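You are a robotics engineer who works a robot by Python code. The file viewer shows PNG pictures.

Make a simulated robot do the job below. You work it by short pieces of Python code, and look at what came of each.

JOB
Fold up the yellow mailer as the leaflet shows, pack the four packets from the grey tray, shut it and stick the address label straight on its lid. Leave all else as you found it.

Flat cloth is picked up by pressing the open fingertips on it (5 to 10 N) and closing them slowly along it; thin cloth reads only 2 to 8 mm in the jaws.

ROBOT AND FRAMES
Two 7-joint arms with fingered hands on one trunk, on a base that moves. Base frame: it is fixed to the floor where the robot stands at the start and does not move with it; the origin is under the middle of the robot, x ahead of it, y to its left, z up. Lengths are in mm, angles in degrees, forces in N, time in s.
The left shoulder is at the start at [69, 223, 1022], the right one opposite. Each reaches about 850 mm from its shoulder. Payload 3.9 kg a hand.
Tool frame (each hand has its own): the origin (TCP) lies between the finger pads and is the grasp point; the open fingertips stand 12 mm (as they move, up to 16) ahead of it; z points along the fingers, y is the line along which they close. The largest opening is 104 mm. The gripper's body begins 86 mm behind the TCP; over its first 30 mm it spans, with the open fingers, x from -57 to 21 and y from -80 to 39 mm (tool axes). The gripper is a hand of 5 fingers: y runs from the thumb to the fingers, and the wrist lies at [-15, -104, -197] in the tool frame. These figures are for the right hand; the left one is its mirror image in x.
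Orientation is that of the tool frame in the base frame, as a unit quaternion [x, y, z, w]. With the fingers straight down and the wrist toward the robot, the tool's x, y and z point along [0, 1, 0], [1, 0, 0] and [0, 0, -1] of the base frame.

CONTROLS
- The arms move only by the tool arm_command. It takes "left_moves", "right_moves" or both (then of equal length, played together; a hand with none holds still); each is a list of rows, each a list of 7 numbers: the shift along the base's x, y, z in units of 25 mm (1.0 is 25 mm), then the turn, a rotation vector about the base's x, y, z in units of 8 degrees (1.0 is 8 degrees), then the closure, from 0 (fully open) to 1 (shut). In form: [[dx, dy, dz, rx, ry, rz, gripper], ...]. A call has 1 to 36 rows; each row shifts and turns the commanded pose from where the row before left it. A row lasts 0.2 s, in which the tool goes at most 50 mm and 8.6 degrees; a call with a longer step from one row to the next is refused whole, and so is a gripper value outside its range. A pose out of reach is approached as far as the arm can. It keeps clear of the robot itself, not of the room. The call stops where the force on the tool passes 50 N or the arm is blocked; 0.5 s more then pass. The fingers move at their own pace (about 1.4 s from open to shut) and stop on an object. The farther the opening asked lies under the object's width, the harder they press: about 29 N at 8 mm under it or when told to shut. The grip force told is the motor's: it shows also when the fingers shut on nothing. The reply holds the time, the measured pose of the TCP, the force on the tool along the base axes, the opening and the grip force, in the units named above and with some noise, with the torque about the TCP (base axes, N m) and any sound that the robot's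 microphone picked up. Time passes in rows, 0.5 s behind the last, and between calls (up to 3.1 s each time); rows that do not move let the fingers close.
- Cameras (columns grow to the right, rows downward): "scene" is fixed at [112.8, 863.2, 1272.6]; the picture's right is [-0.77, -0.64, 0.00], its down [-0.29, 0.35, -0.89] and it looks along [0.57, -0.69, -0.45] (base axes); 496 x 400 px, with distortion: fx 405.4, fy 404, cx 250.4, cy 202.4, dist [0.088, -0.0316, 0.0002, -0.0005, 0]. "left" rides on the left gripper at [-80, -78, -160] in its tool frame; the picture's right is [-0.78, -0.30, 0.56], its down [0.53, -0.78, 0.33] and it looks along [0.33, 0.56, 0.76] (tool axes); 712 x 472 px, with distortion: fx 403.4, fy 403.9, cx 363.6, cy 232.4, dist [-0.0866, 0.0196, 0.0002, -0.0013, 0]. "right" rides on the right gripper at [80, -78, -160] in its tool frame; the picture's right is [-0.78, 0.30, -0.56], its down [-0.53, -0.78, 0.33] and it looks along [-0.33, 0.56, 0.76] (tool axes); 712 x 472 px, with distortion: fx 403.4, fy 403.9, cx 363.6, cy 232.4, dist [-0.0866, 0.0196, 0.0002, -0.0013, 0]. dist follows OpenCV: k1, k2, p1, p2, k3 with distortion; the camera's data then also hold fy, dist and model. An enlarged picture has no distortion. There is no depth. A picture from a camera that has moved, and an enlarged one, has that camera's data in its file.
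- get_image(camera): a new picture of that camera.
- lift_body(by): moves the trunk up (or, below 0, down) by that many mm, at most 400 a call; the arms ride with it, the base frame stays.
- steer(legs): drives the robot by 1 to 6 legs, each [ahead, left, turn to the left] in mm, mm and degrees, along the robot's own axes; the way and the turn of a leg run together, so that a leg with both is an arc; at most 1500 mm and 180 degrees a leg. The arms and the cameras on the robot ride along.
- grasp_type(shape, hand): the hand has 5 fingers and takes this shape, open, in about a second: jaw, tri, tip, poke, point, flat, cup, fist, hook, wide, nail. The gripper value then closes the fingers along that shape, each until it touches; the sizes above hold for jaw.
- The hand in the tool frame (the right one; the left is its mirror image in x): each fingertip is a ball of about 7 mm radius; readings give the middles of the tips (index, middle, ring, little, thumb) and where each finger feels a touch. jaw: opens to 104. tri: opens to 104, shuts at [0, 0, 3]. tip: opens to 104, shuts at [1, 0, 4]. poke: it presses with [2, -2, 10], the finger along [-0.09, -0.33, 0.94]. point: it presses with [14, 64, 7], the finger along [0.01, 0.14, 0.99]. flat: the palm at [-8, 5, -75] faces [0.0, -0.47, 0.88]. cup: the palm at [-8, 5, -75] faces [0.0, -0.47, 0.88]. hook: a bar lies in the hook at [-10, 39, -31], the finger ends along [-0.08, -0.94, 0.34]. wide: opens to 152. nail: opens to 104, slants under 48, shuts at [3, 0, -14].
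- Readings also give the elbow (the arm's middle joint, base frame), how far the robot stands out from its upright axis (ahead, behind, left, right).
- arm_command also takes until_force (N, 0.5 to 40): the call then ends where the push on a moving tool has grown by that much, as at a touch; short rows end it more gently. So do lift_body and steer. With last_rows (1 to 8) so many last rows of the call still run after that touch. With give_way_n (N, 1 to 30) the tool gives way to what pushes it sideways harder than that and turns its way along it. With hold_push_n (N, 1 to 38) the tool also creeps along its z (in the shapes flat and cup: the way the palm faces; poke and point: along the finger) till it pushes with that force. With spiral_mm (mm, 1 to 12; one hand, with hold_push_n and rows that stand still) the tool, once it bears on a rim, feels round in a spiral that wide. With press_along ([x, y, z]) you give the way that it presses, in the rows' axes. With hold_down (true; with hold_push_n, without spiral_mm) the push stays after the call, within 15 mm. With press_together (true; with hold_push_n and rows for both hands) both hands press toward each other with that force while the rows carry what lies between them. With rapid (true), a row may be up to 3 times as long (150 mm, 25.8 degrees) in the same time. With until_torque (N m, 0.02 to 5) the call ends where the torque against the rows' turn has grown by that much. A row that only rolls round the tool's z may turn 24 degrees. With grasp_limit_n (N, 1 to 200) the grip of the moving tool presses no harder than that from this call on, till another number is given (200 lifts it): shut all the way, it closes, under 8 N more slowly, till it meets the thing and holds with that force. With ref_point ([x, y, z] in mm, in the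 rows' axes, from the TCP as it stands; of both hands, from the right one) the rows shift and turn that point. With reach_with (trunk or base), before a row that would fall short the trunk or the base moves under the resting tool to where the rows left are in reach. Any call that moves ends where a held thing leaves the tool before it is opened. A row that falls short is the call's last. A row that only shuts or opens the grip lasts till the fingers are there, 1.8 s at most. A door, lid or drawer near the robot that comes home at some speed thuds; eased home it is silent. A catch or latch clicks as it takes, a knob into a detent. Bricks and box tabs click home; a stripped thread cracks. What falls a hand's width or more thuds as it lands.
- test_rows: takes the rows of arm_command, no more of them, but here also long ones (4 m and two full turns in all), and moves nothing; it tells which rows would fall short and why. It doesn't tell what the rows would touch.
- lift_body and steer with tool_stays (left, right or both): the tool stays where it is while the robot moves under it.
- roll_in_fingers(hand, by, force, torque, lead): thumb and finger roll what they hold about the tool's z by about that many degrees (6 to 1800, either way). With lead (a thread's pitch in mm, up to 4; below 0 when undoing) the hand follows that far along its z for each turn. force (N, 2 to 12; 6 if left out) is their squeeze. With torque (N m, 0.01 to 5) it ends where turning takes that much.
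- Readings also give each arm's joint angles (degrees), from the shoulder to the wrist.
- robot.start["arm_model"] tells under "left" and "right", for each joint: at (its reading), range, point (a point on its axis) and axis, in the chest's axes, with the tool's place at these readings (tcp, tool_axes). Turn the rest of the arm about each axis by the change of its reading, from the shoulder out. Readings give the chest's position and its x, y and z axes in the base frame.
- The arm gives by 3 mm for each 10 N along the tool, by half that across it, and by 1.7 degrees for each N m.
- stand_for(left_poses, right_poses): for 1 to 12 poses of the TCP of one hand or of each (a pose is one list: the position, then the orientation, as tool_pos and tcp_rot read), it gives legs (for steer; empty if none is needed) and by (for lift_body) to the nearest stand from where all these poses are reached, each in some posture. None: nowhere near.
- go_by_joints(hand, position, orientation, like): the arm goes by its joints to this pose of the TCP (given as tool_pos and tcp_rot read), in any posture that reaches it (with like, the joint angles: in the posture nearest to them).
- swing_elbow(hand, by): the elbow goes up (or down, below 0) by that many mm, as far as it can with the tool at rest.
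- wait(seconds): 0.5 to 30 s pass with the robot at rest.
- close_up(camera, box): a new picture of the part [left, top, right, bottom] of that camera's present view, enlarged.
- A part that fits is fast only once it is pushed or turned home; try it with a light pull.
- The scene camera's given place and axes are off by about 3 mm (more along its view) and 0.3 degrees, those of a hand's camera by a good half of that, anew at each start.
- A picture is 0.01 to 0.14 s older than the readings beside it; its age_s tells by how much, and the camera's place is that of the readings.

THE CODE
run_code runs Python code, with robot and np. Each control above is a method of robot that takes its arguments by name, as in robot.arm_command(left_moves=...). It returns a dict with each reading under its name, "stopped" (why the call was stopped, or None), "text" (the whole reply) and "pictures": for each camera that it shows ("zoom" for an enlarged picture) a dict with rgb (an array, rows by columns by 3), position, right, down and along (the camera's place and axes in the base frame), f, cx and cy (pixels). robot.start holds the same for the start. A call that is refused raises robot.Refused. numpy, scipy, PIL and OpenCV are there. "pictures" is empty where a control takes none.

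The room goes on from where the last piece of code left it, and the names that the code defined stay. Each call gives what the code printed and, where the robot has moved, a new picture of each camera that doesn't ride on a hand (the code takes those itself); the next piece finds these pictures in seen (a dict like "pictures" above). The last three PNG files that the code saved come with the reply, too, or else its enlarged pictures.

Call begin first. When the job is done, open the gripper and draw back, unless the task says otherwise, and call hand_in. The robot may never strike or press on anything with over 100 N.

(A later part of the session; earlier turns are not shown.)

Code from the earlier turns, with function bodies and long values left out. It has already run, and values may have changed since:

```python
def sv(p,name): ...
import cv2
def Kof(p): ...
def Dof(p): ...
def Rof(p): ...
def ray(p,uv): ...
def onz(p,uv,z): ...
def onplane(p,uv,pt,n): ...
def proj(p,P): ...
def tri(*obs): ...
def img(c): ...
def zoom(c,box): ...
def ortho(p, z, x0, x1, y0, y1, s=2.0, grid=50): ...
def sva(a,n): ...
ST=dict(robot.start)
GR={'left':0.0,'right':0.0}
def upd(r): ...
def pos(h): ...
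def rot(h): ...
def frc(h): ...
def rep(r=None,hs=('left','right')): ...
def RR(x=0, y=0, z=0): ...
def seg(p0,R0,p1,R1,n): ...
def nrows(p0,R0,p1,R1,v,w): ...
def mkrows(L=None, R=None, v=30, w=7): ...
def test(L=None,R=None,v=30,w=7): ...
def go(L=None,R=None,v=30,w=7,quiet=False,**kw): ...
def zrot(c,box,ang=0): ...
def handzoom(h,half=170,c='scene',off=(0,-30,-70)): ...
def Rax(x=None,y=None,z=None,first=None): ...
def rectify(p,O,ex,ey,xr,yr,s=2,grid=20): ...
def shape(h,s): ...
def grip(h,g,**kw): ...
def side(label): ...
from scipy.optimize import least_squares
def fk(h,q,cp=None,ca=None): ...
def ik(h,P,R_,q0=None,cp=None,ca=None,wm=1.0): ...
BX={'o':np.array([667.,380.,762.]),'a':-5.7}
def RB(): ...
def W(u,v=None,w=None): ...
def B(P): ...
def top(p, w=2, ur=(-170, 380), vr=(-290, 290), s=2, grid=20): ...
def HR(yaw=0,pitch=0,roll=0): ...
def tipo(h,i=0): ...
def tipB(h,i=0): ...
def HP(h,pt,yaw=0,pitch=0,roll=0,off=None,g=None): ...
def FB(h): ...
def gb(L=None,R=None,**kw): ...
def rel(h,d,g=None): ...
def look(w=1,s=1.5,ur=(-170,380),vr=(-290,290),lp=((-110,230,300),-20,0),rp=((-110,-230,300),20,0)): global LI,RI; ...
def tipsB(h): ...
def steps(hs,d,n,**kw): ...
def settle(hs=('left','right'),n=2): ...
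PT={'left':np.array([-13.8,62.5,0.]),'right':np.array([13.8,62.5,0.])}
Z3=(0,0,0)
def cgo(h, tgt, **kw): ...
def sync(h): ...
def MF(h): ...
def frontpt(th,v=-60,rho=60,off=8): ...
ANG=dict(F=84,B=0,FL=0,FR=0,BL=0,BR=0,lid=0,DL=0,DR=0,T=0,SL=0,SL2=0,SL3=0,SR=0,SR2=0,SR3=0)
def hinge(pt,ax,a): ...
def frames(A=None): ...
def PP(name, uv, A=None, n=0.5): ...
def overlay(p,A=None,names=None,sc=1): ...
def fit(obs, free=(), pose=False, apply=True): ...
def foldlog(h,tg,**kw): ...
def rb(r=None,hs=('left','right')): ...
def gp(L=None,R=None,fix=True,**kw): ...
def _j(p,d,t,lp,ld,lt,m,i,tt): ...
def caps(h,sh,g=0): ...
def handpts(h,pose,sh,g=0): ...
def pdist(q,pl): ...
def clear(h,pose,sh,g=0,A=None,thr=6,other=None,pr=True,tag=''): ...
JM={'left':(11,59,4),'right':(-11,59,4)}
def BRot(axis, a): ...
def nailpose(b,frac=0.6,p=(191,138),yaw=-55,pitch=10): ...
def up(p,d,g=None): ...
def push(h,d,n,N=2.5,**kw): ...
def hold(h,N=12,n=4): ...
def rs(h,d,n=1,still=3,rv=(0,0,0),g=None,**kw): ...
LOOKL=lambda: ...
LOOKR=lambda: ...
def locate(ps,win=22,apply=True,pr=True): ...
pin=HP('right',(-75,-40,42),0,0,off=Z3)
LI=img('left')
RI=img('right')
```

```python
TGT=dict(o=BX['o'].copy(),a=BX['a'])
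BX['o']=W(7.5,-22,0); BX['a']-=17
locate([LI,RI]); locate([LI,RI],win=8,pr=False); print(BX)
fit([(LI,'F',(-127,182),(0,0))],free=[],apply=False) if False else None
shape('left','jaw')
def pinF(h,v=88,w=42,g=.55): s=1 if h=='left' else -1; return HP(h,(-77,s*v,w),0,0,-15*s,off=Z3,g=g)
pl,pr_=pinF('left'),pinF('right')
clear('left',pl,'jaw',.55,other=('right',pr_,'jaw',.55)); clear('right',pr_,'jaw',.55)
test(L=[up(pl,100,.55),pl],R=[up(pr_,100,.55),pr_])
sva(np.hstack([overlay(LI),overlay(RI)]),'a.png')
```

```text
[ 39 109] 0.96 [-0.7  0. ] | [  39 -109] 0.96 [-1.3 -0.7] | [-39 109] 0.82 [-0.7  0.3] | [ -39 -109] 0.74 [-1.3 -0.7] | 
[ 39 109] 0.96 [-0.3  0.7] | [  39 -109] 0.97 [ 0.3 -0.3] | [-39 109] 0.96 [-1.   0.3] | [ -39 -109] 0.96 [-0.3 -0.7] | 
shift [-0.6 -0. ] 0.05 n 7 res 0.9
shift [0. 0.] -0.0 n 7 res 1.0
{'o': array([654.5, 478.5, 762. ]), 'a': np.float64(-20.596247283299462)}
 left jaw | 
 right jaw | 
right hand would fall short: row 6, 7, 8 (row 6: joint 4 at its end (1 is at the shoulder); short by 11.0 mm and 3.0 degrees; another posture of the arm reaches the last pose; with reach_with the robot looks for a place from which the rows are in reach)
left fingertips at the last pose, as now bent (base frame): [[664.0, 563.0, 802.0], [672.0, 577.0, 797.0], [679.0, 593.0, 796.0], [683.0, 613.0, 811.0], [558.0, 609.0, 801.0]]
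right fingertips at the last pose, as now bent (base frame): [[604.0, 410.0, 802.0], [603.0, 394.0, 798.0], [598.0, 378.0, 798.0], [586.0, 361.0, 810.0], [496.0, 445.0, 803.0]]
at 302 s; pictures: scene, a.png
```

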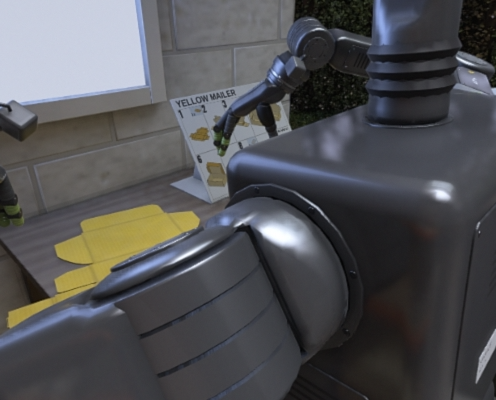

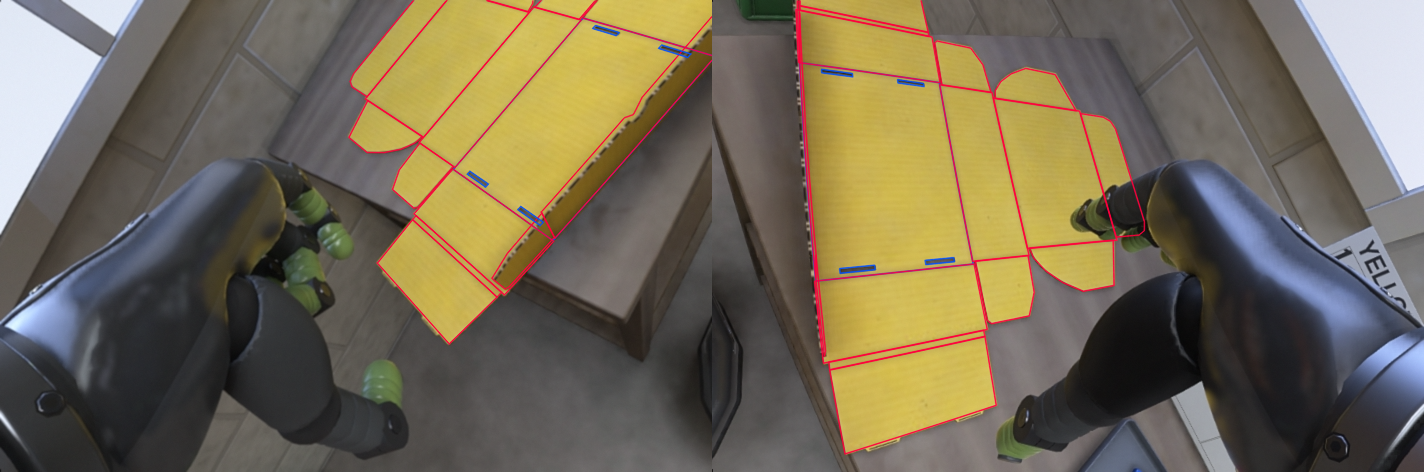

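```python
ANG['F']=83
r=upd(robot.lift_body(by=100)); print(ST['chest position'])
def pinF(h,v=88,w=42,g=.55): s=1 if h=='left' else -1; return HP(h,(-79,s*v,w),0,0,-15*s,off=Z3,g=g)
pl,pr_=pinF('left'),pinF('right')
t=test(L=[up(pl,100,.55),pl],R=[up(pr_,100,.55),pr_])
if 'every row is in reach' in t['text']:
    gp(L=up(pl,100,.55),R=up(pr_,100,.55)); gp(L=pl,R=pr_,v=15)
    r=upd(robot.arm_command(left_moves=[[0,0,0,0,0,0,1.]]*2,right_moves=[[0,0,0,0,0,0,1.]]*2,grasp_limit_n=12)); GR['left']=GR['right']=1.; rb(r)
    LI=img('left');RI=img('right'); sva(np.hstack([overlay(LI),overlay(RI)]),'a.png')
```

```text
[171.1, 532.5, 1204.2]
every row is in reach
left fingertips at the last pose, as now bent (base frame): [[662.0, 563.0, 803.0], [670.0, 577.0, 798.0], [677.0, 593.0, 797.0], [681.0, 613.0, 812.0], [556.0, 609.0, 803.0]]
right fingertips at the last pose, as now bent (base frame): [[603.0, 411.0, 803.0], [602.0, 395.0, 798.0], [597.0, 379.0, 798.0], [585.0, 362.0, 810.0], [495.0, 446.0, 804.0]]
  left idx [-49.3  79.9 139.7] th [-110.4   87.4  139.6] F [ 0.8  0.5 -0.7] w 45.5 q [36, 38, -46, 122, 39, -75, 47]
  right idx [-49.3 -79.9 140.2] th [-110.4  -86.8  139.5] F [ 0.5 -0.9  0.2] w 46.5 q [46, 39, -71, 136, 18, -99, 101]
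  left idx [-47.6  80.   38.8] th [-108.7   87.5   39.3] F [-0.7  0.2  0.8] w 45.5 q [26, 37, -50, 112, 30, -61, 43]
  right idx [-48.9 -81.2  39. ] th [-110.   -88.    38.5] F [-0.6 -0.6 -0.9] w 46.5 q [37, 39, -78, 125, 4, -84, 104]
  > left_touch: [[-6.1, -0.3, 4.3], [10.6, 0.6, 3.7], [26.8, 0.6, 2.0], [42.5, -1.8, -11.0], [0.1, -3.6, 3.0]]
  > right_touch: [[6.2, 1.2, 5.1], [-10.5, 0.4, 3.7], [-28.1, 1.1, 1.2], [-43.7, -1.6, -10.5], [0.0, -1.9, 3.1]]
  left idx [-73.   81.3  39.2] th [-85.6  87.3  39.7] F [0.7 1.6 0.2] w 0.0 q [26, 37, -50, 112, 31, -61, 43]
  right idx [-73.4 -80.2  37.6] th [-85.6 -86.   37.2] F [-0.7 -0.9 -1. ] w 0.2 q [37, 39, -78, 125, 4, -85, 104]
at 317 s; pictures: scene, a.png
```

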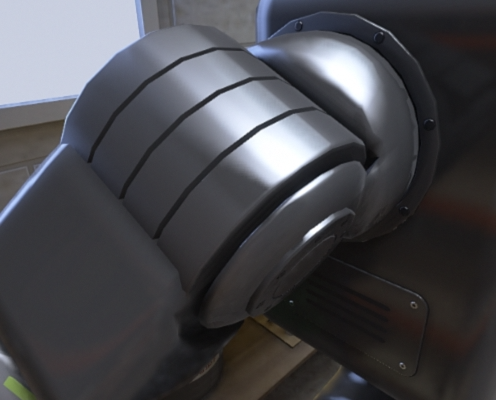

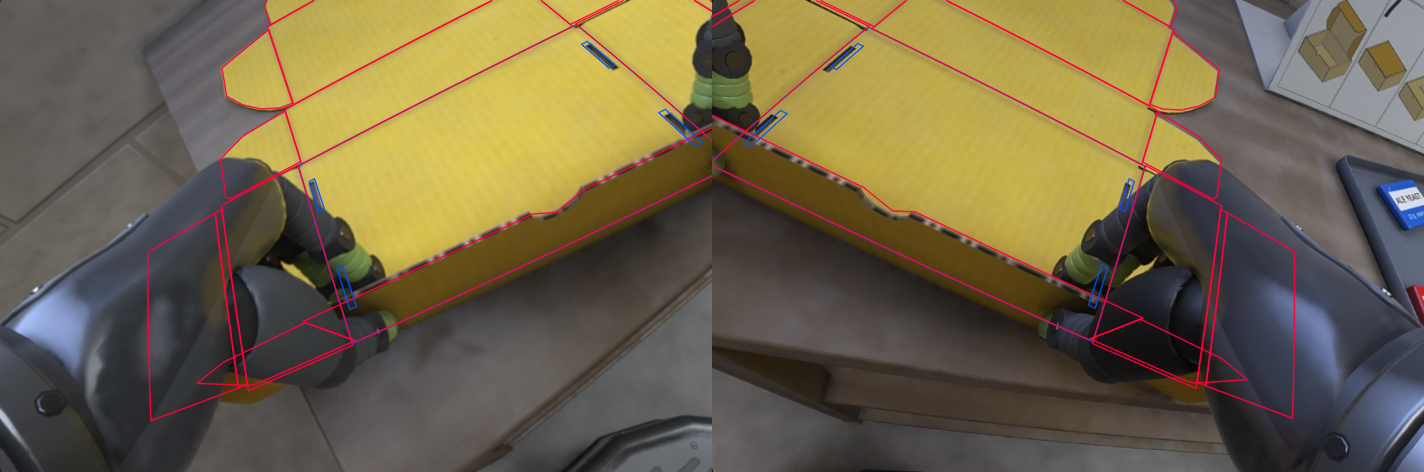

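```python
def carry(T,hs=('left','right'),n=16):
    o0,a0=BX['o'].copy(),BX['a']; wp={h:[] for h in hs}
    for i in range(1,n+1):
        o=o0+(np.array(T['o'])-o0)*i/n; dR=RR(z=(T['a']-a0)*i/n)
        for h in hs: wp[h].append((o+dR.apply(pos(h)-o0),dR*rot(h),None))
    r=go(wp.get('left'),wp.get('right'),quiet=True); BX['o']=np.array(T['o'],float); BX['a']=T['a']; rb(r,hs); return r
def both(gl,gr=None,n=2,**kw):
    gr=gl if gr is None else gr
    r=upd(robot.arm_command(left_moves=[[0,0,0,0,0,0,float(gl)]]*n,right_moves=[[0,0,0,0,0,0,float(gr)]]*n,**kw)); GR['left']=gl;GR['right']=gr; return r
carry(TGT,n=18); settle()
both(.5)
gb(L=rel('left',(0,0,100)),R=rel('right',(0,0,100)),v=15)
gp(L=LOOKL(),R=LOOKR())
LI=img('left');RI=img('right'); locate([LI,RI]); print(BX); sva(np.hstack([overlay(LI),overlay(RI)]),'a.png')
```

```text
> left_touch: [[-5.9, -1.2, 4.0], [11.1, -1.2, 3.6], [26.8, -0.4, 1.5], [42.8, -3.6, -12.8], [-0.4, -4.1, 2.4]]
  > right_touch: [[5.6, 0.1, 3.8], [-11.9, 0.2, 3.8], [-27.0, -0.4, 0.3], [-43.6, -2.4, -11.9], [-0.2, -2.8, 3.1]]
  left idx [-74.   82.4  38.2] th [-87.5  88.1  38.4] F [0.3 0.3 0.4] w 0.0 q [16, 34, -48, 122, 11, -72, 63]
  right idx [-74.4 -78.9  38. ] th [-86.5 -84.8  37.6] F [-0.8 -0.1  0.2] w 0.2 q [43, 46, -81, 122, 13, -66, 90]
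  left idx [-45.3  81.  138.9] th [-112.    88.3  138.5] F [0.3 0.3 0.8] w 51.2 q [26, 33, -44, 132, 20, -90, 63]
  right idx [-46.  -80.7 139. ] th [-112.   -87.2  138.2] F [ 0.3 -1.1 -0.7] w 50.9 q [52, 47, -74, 134, 27, -79, 87]
  left idx [-16.5 206.6 235.5] th [-66.4 251.4 236.8] F [-0.5 -0.4 -0.5] w 51.2 q [40, 57, -28, 123, 68, -80, 12]
  right idx [ -18.3 -196.8  235.5] th [ -68.7 -239.9  237. ] F [ 0.1  0.6 -0.5] w 51.2 q [72, 70, -68, 125, 74, -61, 21]
[ 39 109] 0.96 [-5.3  0.7] | [  39 -109] 0.95 [-4.7 -1. ] | [-39 109] 0.95 [-6.   0.7] | [ -39 -109] 0.94 [-6. -1.] | 
[ 39 109] 0.96 [-8.  -0.7] | [  39 -109] 0.96 [-6.7 -0.3] | [-39 109] 0.95 [-8.  -1.3] | [ -39 -109] 0.96 [-7. -1.] | 
shift [-6.6 -0.6] 0.2 n 8 res 1.6
{'o': array([642.4, 500.6, 762. ]), 'a': np.float64(-3.443243528844661)}
at 328 s; pictures: scene, a.png
```

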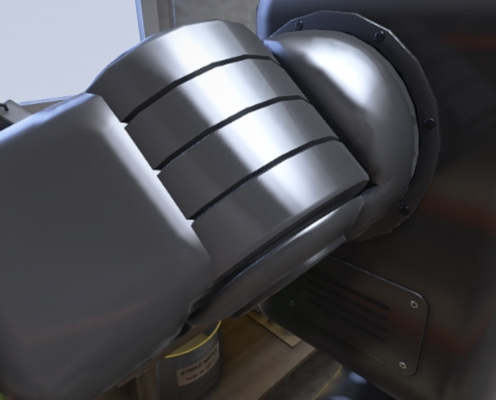

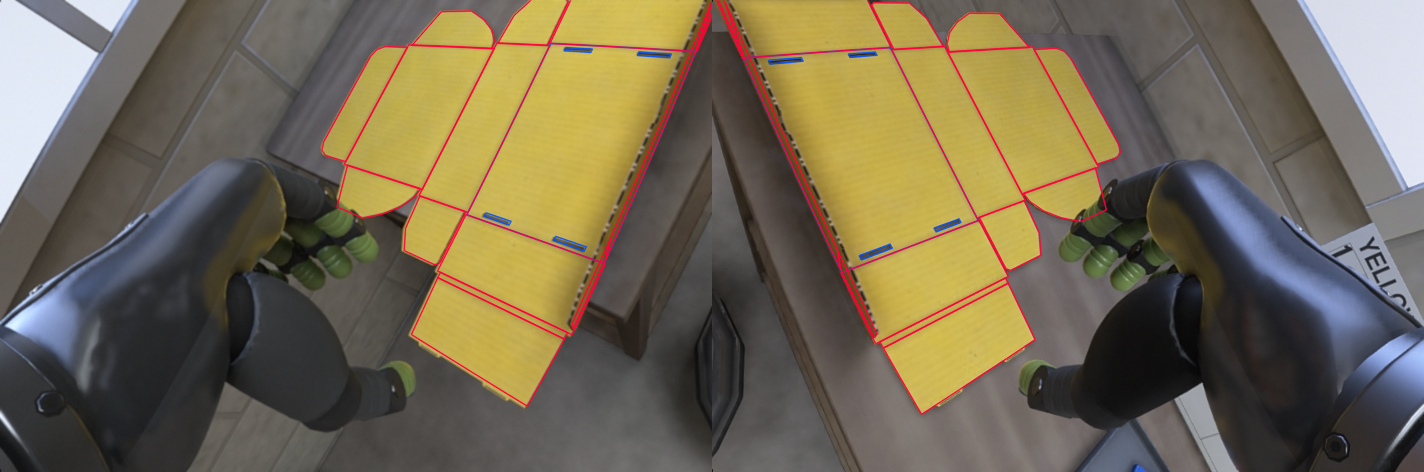

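```python
ANG['F']=87
r=upd(robot.lift_body(by=-160)); print(ST['chest position'])
holdR=HP('right',(6,60,8),18,-3,off=JM['right'])
PT['left']=np.array([-13.8,62.5,0.])
def lidpose(b,v=138):
    A={'B':b,'lid':min(17,b*.55),'DL':min(15,b*.5)}
    pt=PP('DL',(232,v),A,-10); yaw=np.interp(b,[0,90],[-65,-88]); pitch=np.interp(b,[0,60,120],[52,45,30])
    return HP('left',pt,yaw,pitch,0,off=PT['left']),A
clear('right',holdR,'jaw',0); print(ik('right',holdR[0],holdR[1]))
for b in(0,8,15,30,50,70,90,105,115):
    ps,A=lidpose(b,150 if b<5 else 138); clear('left',ps,'point',0,A,other=('right',holdR,'jaw',0),tag=f'{b}'); q=ik('left',ps[0],ps[1]); print('   ',q[0],round(q[1],1),clear('right',holdR,'jaw',0,A,pr=False)[2:])
```

```text
[219.6, 529.7, 1041.6]
 right jaw | base:mid2 -0i, F:th0 -3o, table:mid2 2
(array([ 81.4,  15.1, -83.9, 122. ,  40.2, -96.8,  81.4]), np.float64(0.0014334236972232117), np.float64(18.219047348298417))
0 left point | DL:idx1 -7o, table:idx2 2
    [  69.2   17.5  -36.2    7.6  137.4  -79.5 -115. ] 1.8 ['table:mid2 2']
8 left point | DL:idx1 -8i
    [  62.9   17.    -8.4   25.7  107.7  -79.  -101.5] 0.0 ['table:mid2 2']
15 left point | DL:idx1 -8o
    [ 61.3  18.9  -9.8  34.6 107.7 -78.9 -94.4] 0.0 ['table:mid2 2']
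30 left point | DL:idx1 -4o
    [ 57.8  22.5  -9.4  51.5 106.4 -80.6 -81.1] 0.0 ['table:mid2 2']
50 left point | DL:idx1 1o
    [ 56.6  28.7 -14.4  63.5 111.9 -81.5 -72.8] 0.0 ['table:mid2 2']
70 left point | DL:idx2 2o
    [ 55.1  36.2 -19.3  75.  117.6 -81.5 -67. ] 0.0 ['table:mid2 2']
90 left point | DL:idx2 2o
    [ 51.   38.1 -14.9  85.4 115.1 -87.  -61. ] 0.0 ['table:mid2 2']
105 left point | DL:idx2 2o
    [ 45.4  44.2 -15.   95.9 116.4 -83.3 -58.1] 0.0 ['table:mid2 2']
115 left point | DL:idx2 2o
    [ 40.9  46.9 -13.6 101.7 115.7 -82.  -56.8] 0.0 ['T:wrist -0i', 'table:mid2 2']
at 330 s; pictures: scene
```

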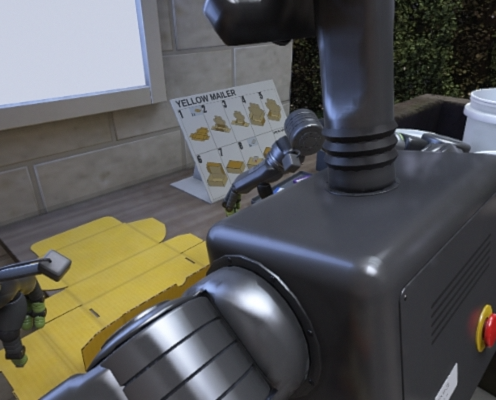

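```python
def lidpose(b,v=138):
    A={'B':b,'lid':min(17,b*.55),'DL':min(15,b*.5)}
    pt=PP('DL',(np.interp(b,[0,30],[224,232]),v),A,-11); yaw=np.interp(b,[0,90],[-58,-88]); pitch=np.interp(b,[0,60,120],[58,48,30])
    return HP('left',pt,yaw,pitch,0,off=PT['left']),A
p0=lidpose(0,152)[0]; pa=up(p0,(-20,45,-18)); pb=up(p0,(0,0,-18)); pc=up(p0,(-25,110,110))
for nm,ps in(('pc',pc),('pa',pa),('pb',pb),('p0',p0)): clear('left',ps,'point',0,thr=12,tag=nm); print(ik('left',ps[0],ps[1]))
holdR=HP('right',(1,60,8),18,-3,off=JM['right'],g=0)
gp(L=rel('left',(0,60,90)),R=rel('right',(0,0,90)))
shape('left','point')
test(L=[pc,up(pa,(0,50,0)),pa,pb])
test(R=[up(holdR,120,0),holdR])
```

```text
pc left point | 
(array([ 49.2,  26.9,   6.7,  51.6, 110.5, -79.2, -86.2]), np.float64(0.002972058482718307), np.float64(35.76139142777784))
pa left point | 
(array([  51.9,   20.9,   -6.5,   27.3,  121.3,  -77.5, -111.7]), np.float64(0.006829035349754214), np.float64(25.299549787109672))
pb left point | table:idx2 4
(array([  54.8,   15.6,   -4. ,   24.2,  116.5,  -74.8, -113.1]), np.float64(0.013011167128916793), np.float64(22.213097012486255))
p0 left point | DL:idx1 -4o, table:idx2 4
(array([  51.6,   16.5,   -4.2,   33.5,  116.1,  -72.1, -107.3]), np.float64(0.003947789150951916), np.float64(31.51257838854702))
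  left idx [-10.5 267.4 167. ] th [-60.2 312.4 168.3] F [-0.1 -0.2  0.2] w 51.2 q [54, 71, -15, 126, 90, -86, 10]
  right idx [ -13.1 -196.8  166. ] th [ -63.6 -239.7  167.7] F [ 0.4 -0.2  0.2] w 51.2 q [72, 67, -34, 131, 86, -86, 24]
left hand would fall short: row 14 (row 14: joint 4 at its end (1 is at the shoulder); short by 6.0 mm and 0.0 degrees; another posture of the arm reaches the last pose; with reach_with the robot looks for a place from which the rows are in reach)
left fingertips at the last pose, as now bent (base frame): [[874.0, 639.0, 736.0], [857.0, 722.0, 701.0], [867.0, 734.0, 701.0], [877.0, 744.0, 704.0], [852.0, 671.0, 721.0]]
every row is in reach
right fingertips at the last pose, as now bent (base frame): [[617.0, 570.0, 772.0], [621.0, 553.0, 772.0], [627.0, 538.0, 776.0], [633.0, 523.0, 788.0], [554.0, 547.0, 776.0]]
at 335 s; pictures: scene
```

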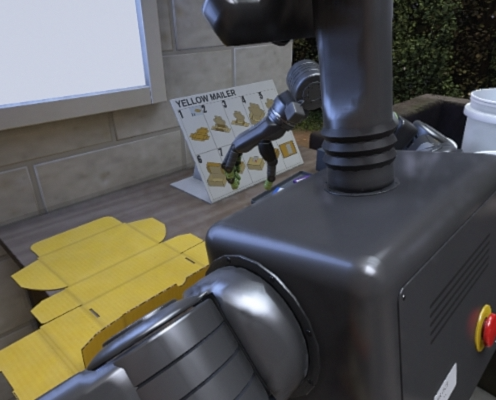

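```python
r=upd(robot.steer(legs=[[25,0,0]])); r=upd(robot.lift_body(by=-25)); print(ST['chest position'],ST['robot x, y, heading'])
t1=test(L=[pc,up(pa,(0,50,0)),pa,pb]); t2=test(R=[up(holdR,120,0),holdR])
if all('every row is in reach' in t['text'] for t in(t1,t2)):
    gp(R=up(holdR,120,0)); gp(R=up(holdR,12),v=15)
    gp(L=[pc,up(pa,(0,50,0))]); gp(L=pa)
    LI=img('left');RI=img('right'); sva(np.hstack([overlay(LI),overlay(RI)]),'a.png')
```

```text
[258.4, 528.4, 1012.7] [223.0, 533.8, -3.1]
every row is in reach
left fingertips at the last pose, as now bent (base frame): [[877.0, 638.0, 733.0], [857.0, 725.0, 704.0], [868.0, 737.0, 704.0], [876.0, 746.0, 707.0], [855.0, 672.0, 719.0]]
every row is in reach
right fingertips at the last pose, as now bent (base frame): [[616.0, 569.0, 770.0], [620.0, 553.0, 770.0], [626.0, 537.0, 774.0], [632.0, 523.0, 786.0], [553.0, 546.0, 774.0]]
  right idx [ -5.9  73.  128.2] th [-115.8   31.2  135.6] F [-0.4 -0.6  0.4] w 98.3 q [113, 13, -77, 128, 72, -100, 94]
  right idx [-7.  74.7 20.9] th [-116.9   32.8   28.4] F [ 0.7 -1.   0. ] w 98.4 q [103, 13, -92, 130, 55, -95, 99]
  left idx [201.6 246.6 -29.3] th [176.8 279.3 -43.3] F [ 0.  -0.1 -0.5] w 95.9 q [43, 26, 1, 48, 120, -78, -100]
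  left idx [204.3 196.4 -28.5] th [179.3 229.1 -42. ] F [-0.6 -0.9  0. ] w 95.9 q [39, 24, -1, 57, 119, -70, -97]
at 353 s; pictures: scene, a.png
```

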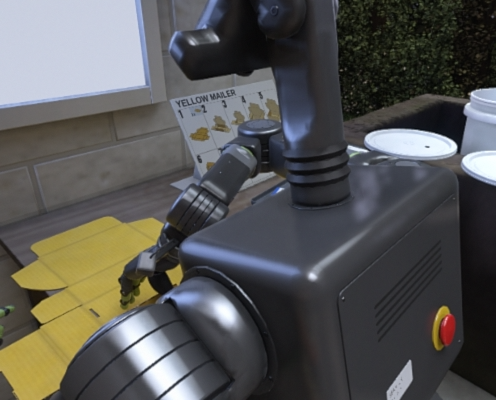

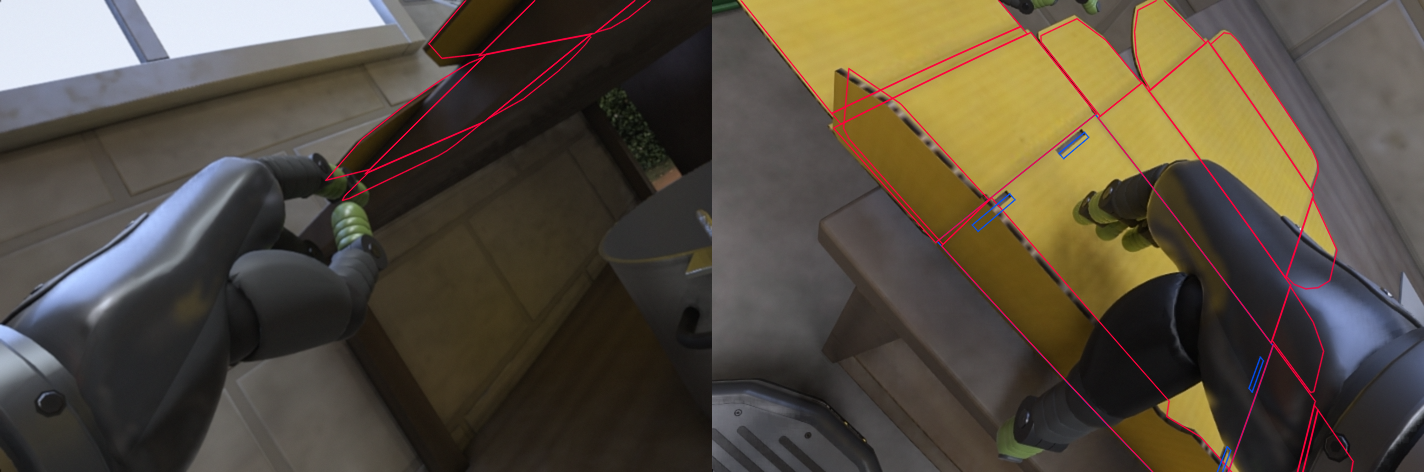

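```python
r=gb(R=rel('right',(0,0,-20)),v=3,until_force=3)
hold('right',14)
sync('left'); cgo('left',pb,v=10)
for b in (0,8,15,30,50):
    foldlog('left',lidpose(b,152 if b<5 else 146 if b<10 else 138)[0])
A=lidpose(50)[1]
LI=img('left');RI=img('right'); sva(np.hstack([overlay(LI,A),overlay(RI,A)]),'a.png')
```

```text
> right_touch: [-, [-6.7, 61.6, 10.8], -, -, -]
  > stopped in row 6 (right hand): the force on the tool changed by as much as was asked; the commanded pose now lies on the row's line, as far along as the tool got
  right idx [-5.6 74.  10. ] th [-115.6   32.3   17.5] F [0.2 0.3 0.2] w 98.4 q [101, 12, -94, 130, 52, -94, 99]
  > right_still pressing with: 14
  > right_touch: [-, [-7.5, 62.6, 10.8], -, -, -]
  right idx [-5.3 75.6  8.8] th [-115.5   33.9   12.8] F [-3.4 -2.5 14.4] w 98.5 q [101, 12, -94, 130, 50, -95, 100]
[225.4 151.9 -13.1] F [ 0.1  0.4 -0.3] other [-2.5 -2.4 14.1] touch [0]  []
[226.2 147.   18.1] F [-0.2  0.6 -1.1] other [-3.5 -2.9 14.2] touch [0]  []
[223.3 137.8  43.8] F [ 0.   0.8 -1.8] other [-1.6 -1.8 13.3] touch [0]  []
[198.5 140.6  95.5] F [ 0.5  1.6 -2.6] other [ 1.5  0.2 13.8] touch [0]  []
[157.4 138.5 133.6] F [ 1.3  1.5 -1.6] other [ 1.7 -0.2 14.2] touch [0]  []
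at 370 s; pictures: scene, a.png
```

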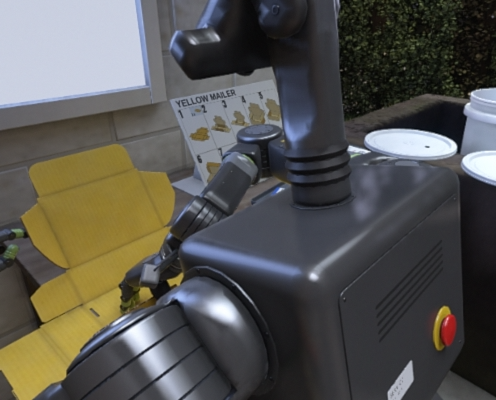

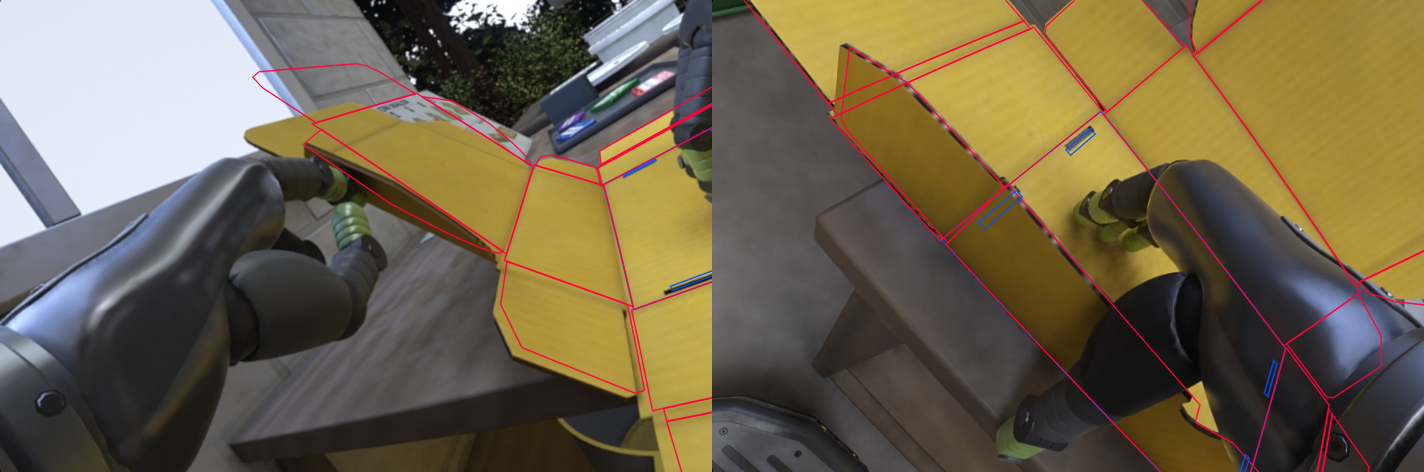

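```python
for b in (60,70,80,90,100,108,115):
    foldlog('left',lidpose(b,136)[0],v=8)
A=lidpose(115)[1]
LI=img('left');RI=img('right'); sva(np.hstack([overlay(LI,A),overlay(RI,A)]),'a.png')
```

```text
[132.7 138.  144.9] F [ 1.5  1.7 -1.3] other [-0.9 -1.  15.1] touch [0]  []
[107.3 136.9 150.8] F [ 1.2  1.8 -0.9] other [-0.  -1.1 14.3] touch [0]  []
[ 82.  136.6 156.6] F [ 1.6  1.4 -0.3] other [ 0.1 -1.3 14.4] touch [0]  []
[ 51.6 137.4 153.6] F [ 1.3  1.2 -0.3] other [-0.7 -1.  14.7] touch [0]  []
[ 27.8 139.5 147.3] F [ 1.2  1.3 -0.4] other [-0.2 -1.3 14.3] touch [0]  []
[  6.  138.2 140.7] F [ 0.7  1.7 -0.1] other [-0.  -1.3 14.2] touch [0]  []
[ -9.6 138.8 130.7] F [0.7 0.7 0.2] other [-0.2 -1.6 14.4] touch [0]  []
at 382 s; pictures: scene, a.png
```

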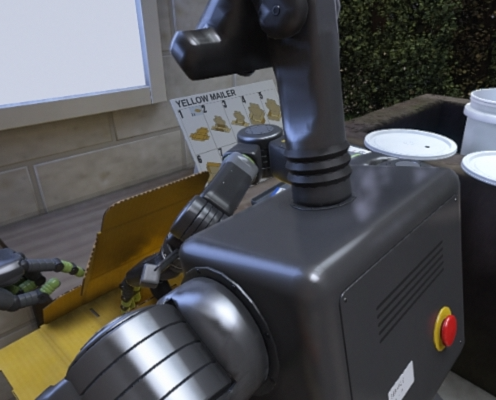

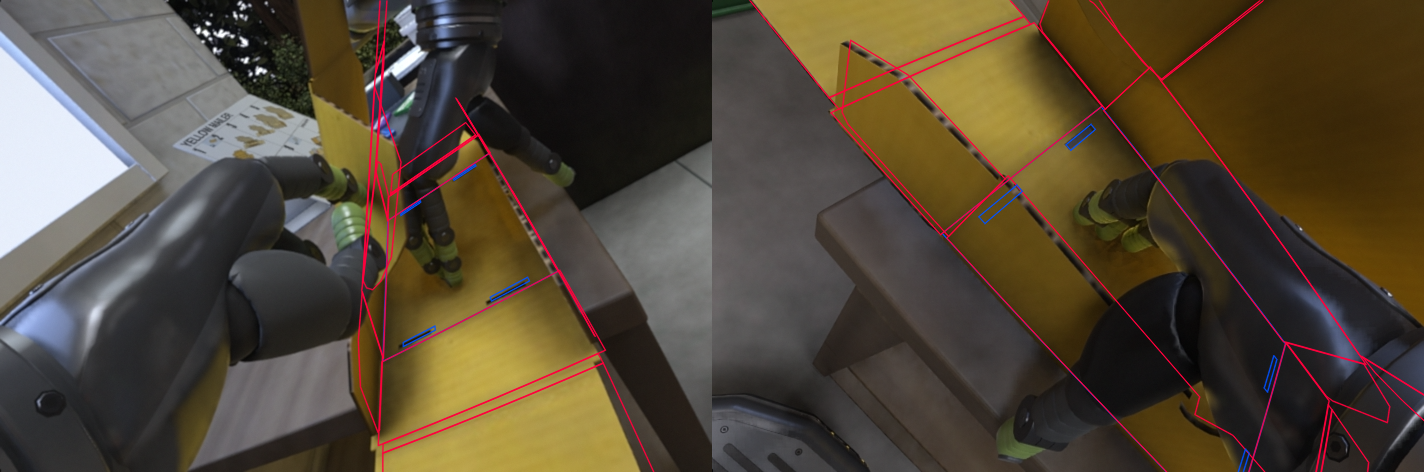

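```python
for b in (100,85,70):
    foldlog('left',lidpose(b,140)[0],v=12)
gp(L=rel('left',(0,70,0)),v=15)
gp(L=HP('left',(40,260,170),-75,10,off=Z3))
LI=img('left');RI=img('right'); A={'B':72,'DL':15}; sva(overlay(LI,A),'a.png'); sva(overlay(RI,A),'b.png')
```

```text
[ 26.8 140.  148.8] F [0.9 0.8 0.1] other [-0.7 -1.5 14.8] touch [0]  []
[ 64.7 141.2 154.9] F [ 0.6  0.5 -0.2] other [-0.2 -1.2 14.5] touch [0]  []
[105.4 138.5 152.1] F [ 0.2  0.5 -0.2] other [-0.1 -0.7 13.3] touch []  []
  > right_still pressing with: 14
  > right_touch: [-, [-9.0, 62.0, 10.6], -, -, -]
  left idx [106.6 208.6 151.8] th [ 96.8 250.8 148. ] F [-0.4 -0.2 -0.8] w 95.9 q [50, 41, -7, 80, 121, -88, -64]
  > right_still pressing with: 14
  > right_touch: [-, [-8.7, 61.7, 10.7], -, -, -]
  left idx [ 43.1 196.8 180.5] th [ 29.7 232.2 201.9] F [ 0.7  0.5 -0.7] w 95.9 q [67, 56, -18, 105, 108, -94, -31]
at 392 s; pictures: scene, a.png, b.png
```

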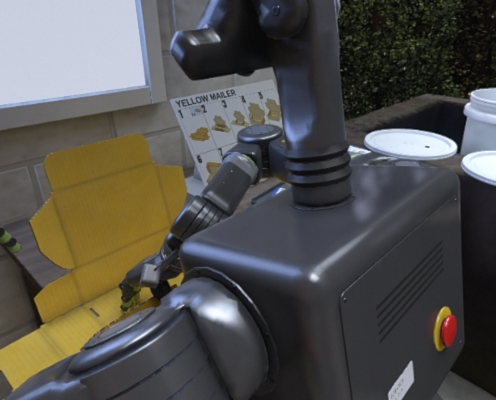

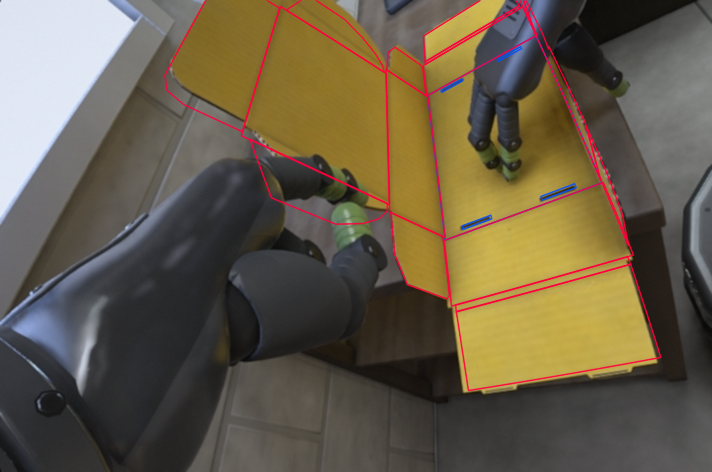

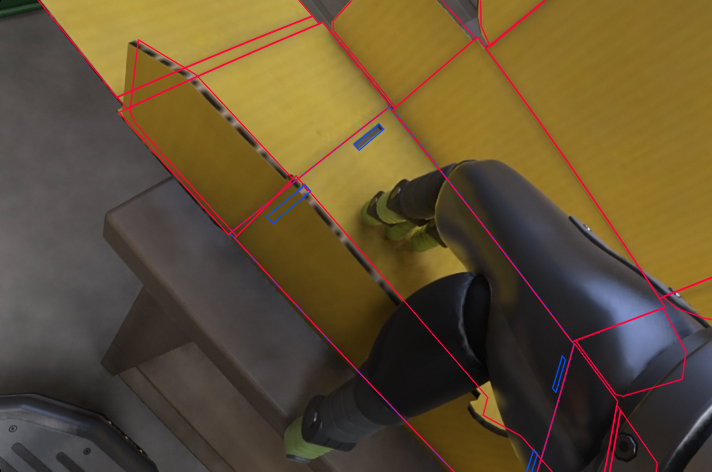

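```python
ANG.update(B=72,lid=2,DL=35)
def backpose(b,v=75,rho=58,yaw=None):
    A={'B':b}; pt=PP('B',(74+rho,v),A,-10)
    return HP('left',pt,np.interp(b,[72,125],[-90,-100]),30,np.interp(b,[72,125],[-32,0]),off=PT['left']),A
for b in(60,72,90,110,125):
    ps,A=backpose(b); A['B']=max(b,72); clear('left',ps,'point',0,A,other=('right',holdR,'jaw',0),tag=f'{b}',thr=10); q=ik('left',ps[0],ps[1]); print('   ',q[0],round(q[1],1),clear('right',holdR,'jaw',0,A,pr=False)[2:])
p1=backpose(58)[0]; p2=up(p1,(0,140,20)); 
for ps in(p2,up(p1,(0,70,10))): clear('left',ps,'point',0,thr=12)
test(L=[up(p2,(0,20,60)),p2,p1]+[backpose(b)[0] for b in(72,90,110,125)])
```

```text
60 left point | 
    [  82.5   21.7  -67.    35.2  137.9 -102.4  -73. ] 0.0 ['table:mid2 2']
72 left point | B:idx2 2o, lid:idx2 7o
    [  80.2   24.7  -63.    42.8  135.9 -100.5  -69.1] 0.0 ['table:mid2 2']
90 left point | B:idx2 2o, lid:idx2 8o
    [ 70.1  28.8 -43.6  61.3 121.3 -96.5 -64.1] 0.0 ['table:mid2 2']
110 left point | B:idx2 2o, lid:idx2 8o, BL:th2 10o
    [ 61.4  31.9 -33.4  76.9 114.3 -91.6 -64.1] 0.0 ['table:mid2 2']
125 left point | B:idx2 2o, lid:idx2 8o, BL:th1 8o
    [ 54.9  33.7 -27.8  86.4 110.6 -87.8 -66.3] 0.0 ['lid:palm 4i', 'table:mid2 2']
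 left point | 
 left point | 
left hand would fall short: row 7 (row 7: joint 6 at its end (1 is at the shoulder); short by 14.0 mm and 5.0 degrees; another posture of the arm reaches the last pose; with reach_with the robot looks for a place from which the rows are in reach)
left fingertips at the last pose, as now bent (base frame): [[695.0, 572.0, 816.0], [740.0, 653.0, 830.0], [755.0, 654.0, 833.0], [768.0, 654.0, 838.0], [702.0, 614.0, 823.0]]
at 392 s; pictures: scene
```

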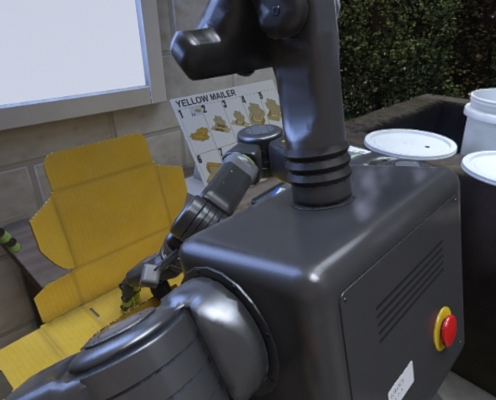

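```python
def backpose(b,v=75,rho=58,yaw=None):
    A={'B':b}; pt=PP('B',(74+rho,v),A,-9)
    return HP('left',pt,np.interp(b,[72,125],[-86,-100]),30,np.interp(b,[72,125],[-20,0]),off=PT['left']),A
for b in(58,72,90,110,125):
    ps,A=backpose(b); A['B']=max(b,72); clear('left',ps,'point',0,A,tag=f'{b}',thr=10)
p1=backpose(58)[0]; p2=up(p1,(0,140,10))
t=test(L=[up(p2,(-10,20,60)),p2,p1]+[backpose(b)[0] for b in(72,90,110,125)])
if 'every row is in reach' in t['text']:
    gp(L=[up(p2,(-10,20,60)),p2]); gp(L=p1,v=15)
    for b in(75,90,105,117,126): foldlog('left',backpose(b)[0],v=6)
    LI=img('left');RI=img('right'); A={'B':124}; sva(np.hstack([overlay(LI,A),overlay(RI,A)]),'a.png')
```

```text
58 left point | 
72 left point | B:th2 1o, lid:idx2 4o, BL:th2 1o, DL:th2 7o
90 left point | B:idx2 1o, lid:idx2 6o, BL:th2 4o, DL:th2 9o
110 left point | B:idx2 1o, lid:idx2 7o, BL:th1 6o
125 left point | B:idx2 1o, lid:idx2 7o, BL:th1 7o
every row is in reach
left fingertips at the last pose, as now bent (base frame): [[694.0, 572.0, 815.0], [738.0, 652.0, 830.0], [754.0, 654.0, 833.0], [766.0, 653.0, 837.0], [701.0, 613.0, 822.0]]
  > right_still pressing with: 14
  > right_touch: [-, [-9.1, 61.6, 10.3], -, -, -]
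  left idx [111.7 213.6  54.8] th [115.5 256.4  61.7] F [-0.6 -0.3 -0.4] w 95.9 q [71, 36, -35, 46, 118, -108, -74]
  > right_still pressing with: 14
  > right_touch: [-, [-8.8, 62.0, 11.0], -, -, -]
  left idx [112.1  73.7  44.1] th [115.5 116.5  51. ] F [0.1 0.  0. ] w 95.9 q [66, 28, -36, 62, 115, -92, -63]
[98.5 74.1 54.3] F [ 0.4 -0.2 -0.5] other [-0.5 -0.3 13.8] touch [4]  []
[85.4 76.4 56.9] F [ 1.   0.4 -0.5] other [-0.3 -0.6 14.3] touch [0]  []
[70.1 76.  58.5] F [ 2.2 -0.3 -0.5] other [-0.8 -0.9 14.7] touch [0]  []
[58.2 76.2 56.8] F [ 2.8 -0.   0.2] other [-0.2 -0.7 13.5] touch [0]  []
[52.9 76.7 55. ] F [4.1 0.5 1.7] other [-0.4 -0.8 14.4] touch [0]  []
at 407 s; pictures: scene, a.png
```

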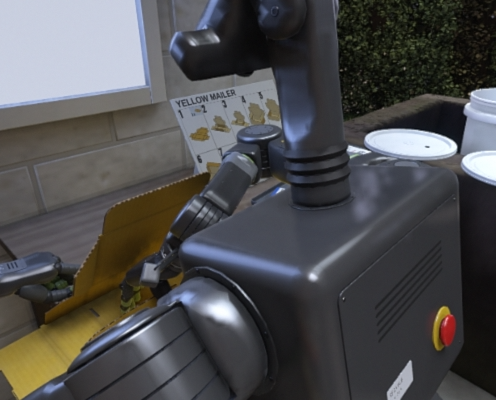

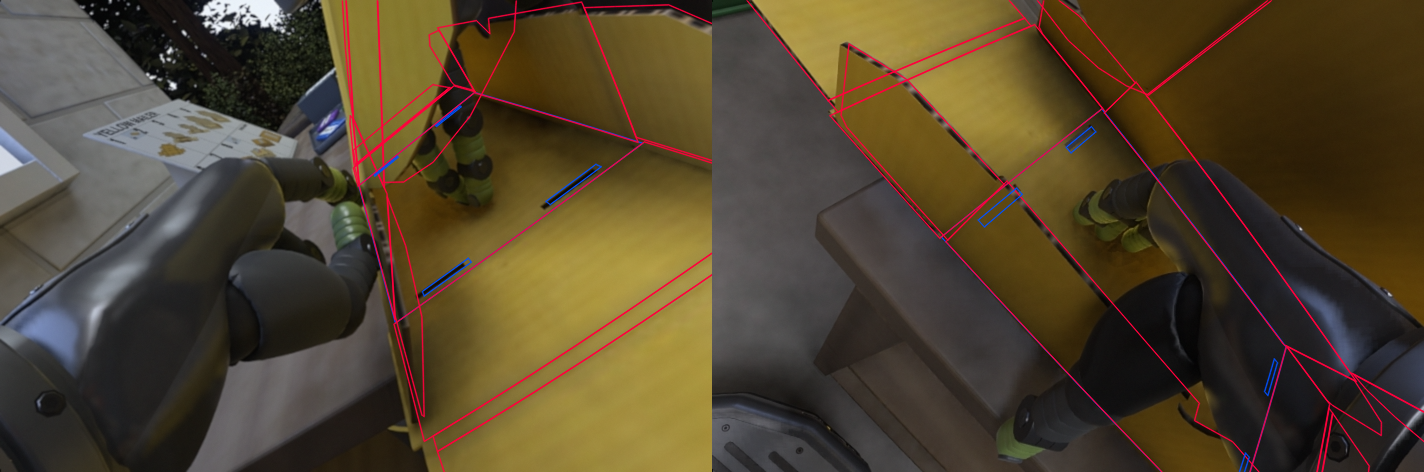

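```python
foldlog('left',backpose(130)[0],v=4)
for b in(110,95,88,75): foldlog('left',backpose(b)[0],v=8)
gp(L=rel('left',(10,140,20)),v=15)
gp(L=HP('left',(60,300,150),-80,10,off=Z3))
LI=img('left');RI=img('right'); A={'B':90}; sva(overlay(LI,A),'a.png'); sva(overlay(RI,A),'b.png')
```

```text
[46.8 76.8 53.6] F [ 6.3 -1.2  2.2] other [-0.7  0.  14.2] touch [0, 4]  []
[62.1 77.2 60.2] F [ 1.1 -0.1  0.5] other [-0.8 -0.7 14.6] touch [0]  []
[79.  76.9 59.8] F [ 0.3  0.1 -0. ] other [-0.9 -0.2 15.4] touch [0]  []
[84.5 76.5 58.1] F [-0.   0.2  0.2] other [-0.8 -0.5 15.3] touch []  []
[98.5 75.9 54.9] F [0.2 0.1 0. ] other [-0.9 -1.1 13.9] touch []  []
  > right_still pressing with: 14
  > right_touch: [-, [-9.4, 62.6, 11.3], -, -, -]
  left idx [108.4 216.3  73.9] th [111.  257.   80.6] F [-0.9 -0.9  0.1] w 96.0 q [71, 38, -33, 51, 119, -108, -70]
  > right_still pressing with: 14
  > right_touch: [-, [-9.2, 61.8, 11.1], -, -, -]
  left idx [ 55.3 237.6 161.8] th [ 45.7 272.4 182. ] F [0.5 0.2 0.2] w 96.0 q [71, 60, -28, 94, 114, -94, -46]
at 419 s; pictures: scene, a.png, b.png
```

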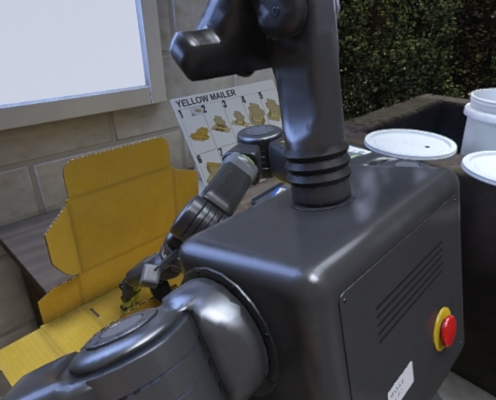

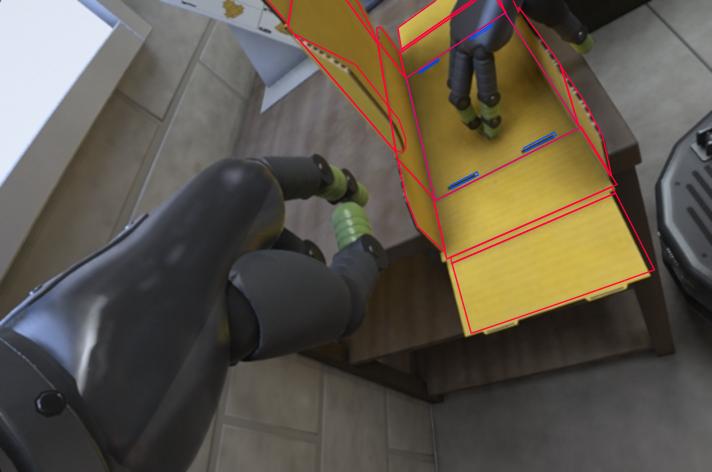

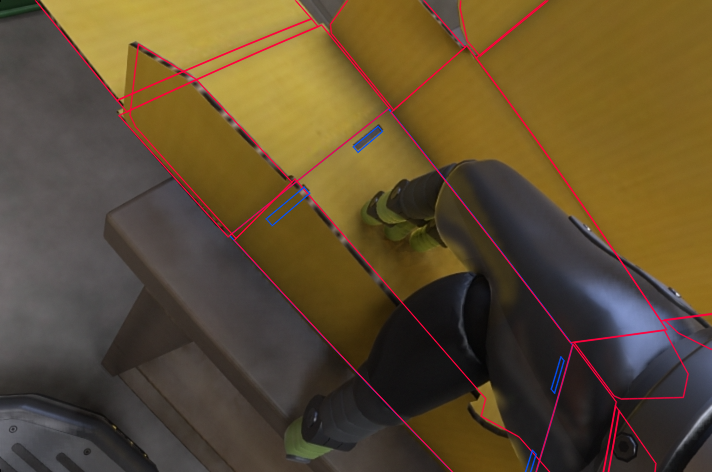

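```python
ANG.update(B=91,lid=0,DL=30,F=86)
def earpose(e,phi,r=55,w=43):
    s=1 if e[1]=='L' else -1; h='left' if s==1 else 'right'; f=-1 if e[0]=='F' else 1
    A={e:phi}; pt=PP(e,(f*(74+w),s*(113+r)),A,-9)
    yaw=np.interp(phi,[0,125],[-80,-85]) if f==1 else np.interp(phi,[0,125],[-35,-75])
    return HP(h,pt,yaw*s,36,0,off=PT[h]),A
holdR=HP('right',(0,-22,11),80,0,off=Z3,g=0)
clear('right',holdR,'jaw',0,{'BL':128,'FL':128},thr=12); print(ik('right',holdR[0],holdR[1]))
for e in('BL','FL'):
  for phi in(-12,0,30,60,90,110,128):
    ps,A=earpose(e,phi); A[e]=max(phi,0)
    if e=='FL': A['BL']=90
    clear('left',ps,'point',0,A,other=('right',holdR,'jaw',0),tag=f'{e}{phi}',thr=8); q=ik('left',ps[0],ps[1]); print('   ',q[0],round(q[1],1))
```

```text
right jaw | base:mid2 -1i, table:mid2 1
(array([ 91.5,  40.9, -82.7, 118.4,  84.2, -56.7,  -3.7]), np.float64(0.011889869275828085), np.float64(25.604011690673545))
BL-12 left point | 
    [ 44.7  47.8 -23.   86.2 121.1 -72.6 -72. ] 0.0
BL0 left point | BL:idx1 1o
    [ 42.   48.6 -20.7  88.6 121.1 -72.6 -71.5] 0.0
BL30 left point | BL:idx2 1o
    [ 39.1  54.6 -23.9  94.3 126.7 -68.1 -73.7] 0.0
BL60 left point | BL:idx2 1o
    [ 35.3  55.4 -22.4 100.1 125.9 -65.8 -72.2] 0.0
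BL90 left point | BL:idx2 1o
    [ 35.   53.9 -23.6 104.  123.3 -63.6 -69.4] 0.0
BL110 left point | BL:idx2 1o
    [ 36.9  51.8 -25.7 104.7 121.  -62.7 -67.4] 0.0
BL128 left point | BL:idx2 1o
    [ 38.7  48.3 -26.3 104.1 117.7 -63.5 -65.1] 0.0
FL-12 left point | 
    [-37.5 119.4 -31.3 144.   85.9  68.6 -33.6] 30.4
FL0 left point | FL:idx2 1o
    [-31.5 118.  -32.5 144.   87.6  63.5 -31.8] 27.2
FL30 left point | FL:idx2 1o
    [ 36.9 102.1 -71.3 144.   85.2  20.8 -25.5] 0.7
FL60 left point | FL:idx2 1o
    [ 129.4   98.2 -147.   136.2  158.9  -10.   -98. ] 0.1
FL90 left point | FL:idx2 1o
    [  5.8  76.8 -14.6 129.3 130.9 -23.3 -70.3] 0.0
FL110 left point | FL:idx2 1o
    [ 18.2  69.4 -21.8 125.7 123.  -33.5 -63.9] 0.0
FL128 left point | FL:idx2 1o
    [ 23.7  64.7 -24.9 123.9 119.9 -39.6 -62. ] 0.0
at 419 s; pictures: none, as the robot has not moved
```

```python
gb(R=rel('right',(0,0,110)),v=12)
r=upd(robot.lift_body(by=130)); rb(r)
r=upd(robot.steer(legs=[[-100,-10,0]])); print(ST['chest position'],ST['robot x, y, heading'])
gp(L=HP('left',(-70,260,230),-45,0,off=Z3),R=HP('right',(-70,-240,230),45,0,off=Z3))
LI=img('left');RI=img('right'); locate([LI,RI]); sva(overlay(LI),'a.png'); sva(overlay(RI),'b.png')
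for e in('BL','FL'):
  for phi in(-12,60,128):
    ps,A=earpose(e,phi); q=ik('left',ps[0],ps[1]); print(e,phi,q[0],round(q[1],1))
```

```text
right idx [ -6.8  74.6 110.9] th [-116.7   32.9  118.6] F [-0.8 -0.5  0.1] w 103.1 q [110, 12, -79, 128, 69, -100, 95]
  left idx [ 57.1 238.7 291.3] th [ 47.5 273.6 311.4] F [-0.1  0.2  0.5] w 96.0 q [61, 47, -20, 83, 101, -103, -50]
  right idx [ -6.1  74.8 238.9] th [-116.    32.8  246. ] F [ 0.1 -0.1  0.2] w 103.1 q [86, 13, -71, 122, 58, -106, 80]
[107.6, 528.4, 1150.4] [120.0, 527.0, -3.5]
  left idx [-36.2 206.6 229.6] th [-61.1 226.4 256. ] F [-0.4 -0.2  0.2] w 96.0 q [48, 55, -22, 112, 80, -87, -6]
  right idx [ -35.7 -195.2  227.7] th [-114.2 -283.1  228.7] F [ 0.  -0.5  0.1] w 103.1 q [74, 66, -58, 114, 88, -68, 1]
[ 39 109] 0.92 [4.  0.3] | [  39 -109] 0.86 [ 1.3 -1. ] | [-39 109] 0.82 [0.  1.3] | [ -39 -109] 0.75 [-2.  0.] | 
[ 39 109] 0.91 [3. 2.] | [  39 -109] 0.91 [1.  0.7] | [-39 109] 0.8 [-0.7  2.3] | [ -39 -109] 0.83 [2.3 1. ] | 
shift [1.4 0.8] -0.22 n 8 res 3.0
BL -12 [  64.6   19.2  -39.7    7.3  119.   -82.  -114.1] 27.3
BL 60 [  54.9   19.9  -15.3   21.1   97.3  -91.2 -108.2] 0.0
BL 128 [  51.2   19.5  -28.9   32.9  108.8  -83.5 -102.3] 0.0
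FL -12 [-10.5  57.  -24.2 114.6  64.8  -0.8 -22.6] 0.0
FL 60 [ 10.1  40.8 -16.7  91.4 109.2 -42.7 -75.7] 0.0
FL 128 [ 29.3  32.2 -26.5  72.5 111.4 -64.1 -85.3] 0.0
at 430 s; pictures: scene, a.png, b.png
```

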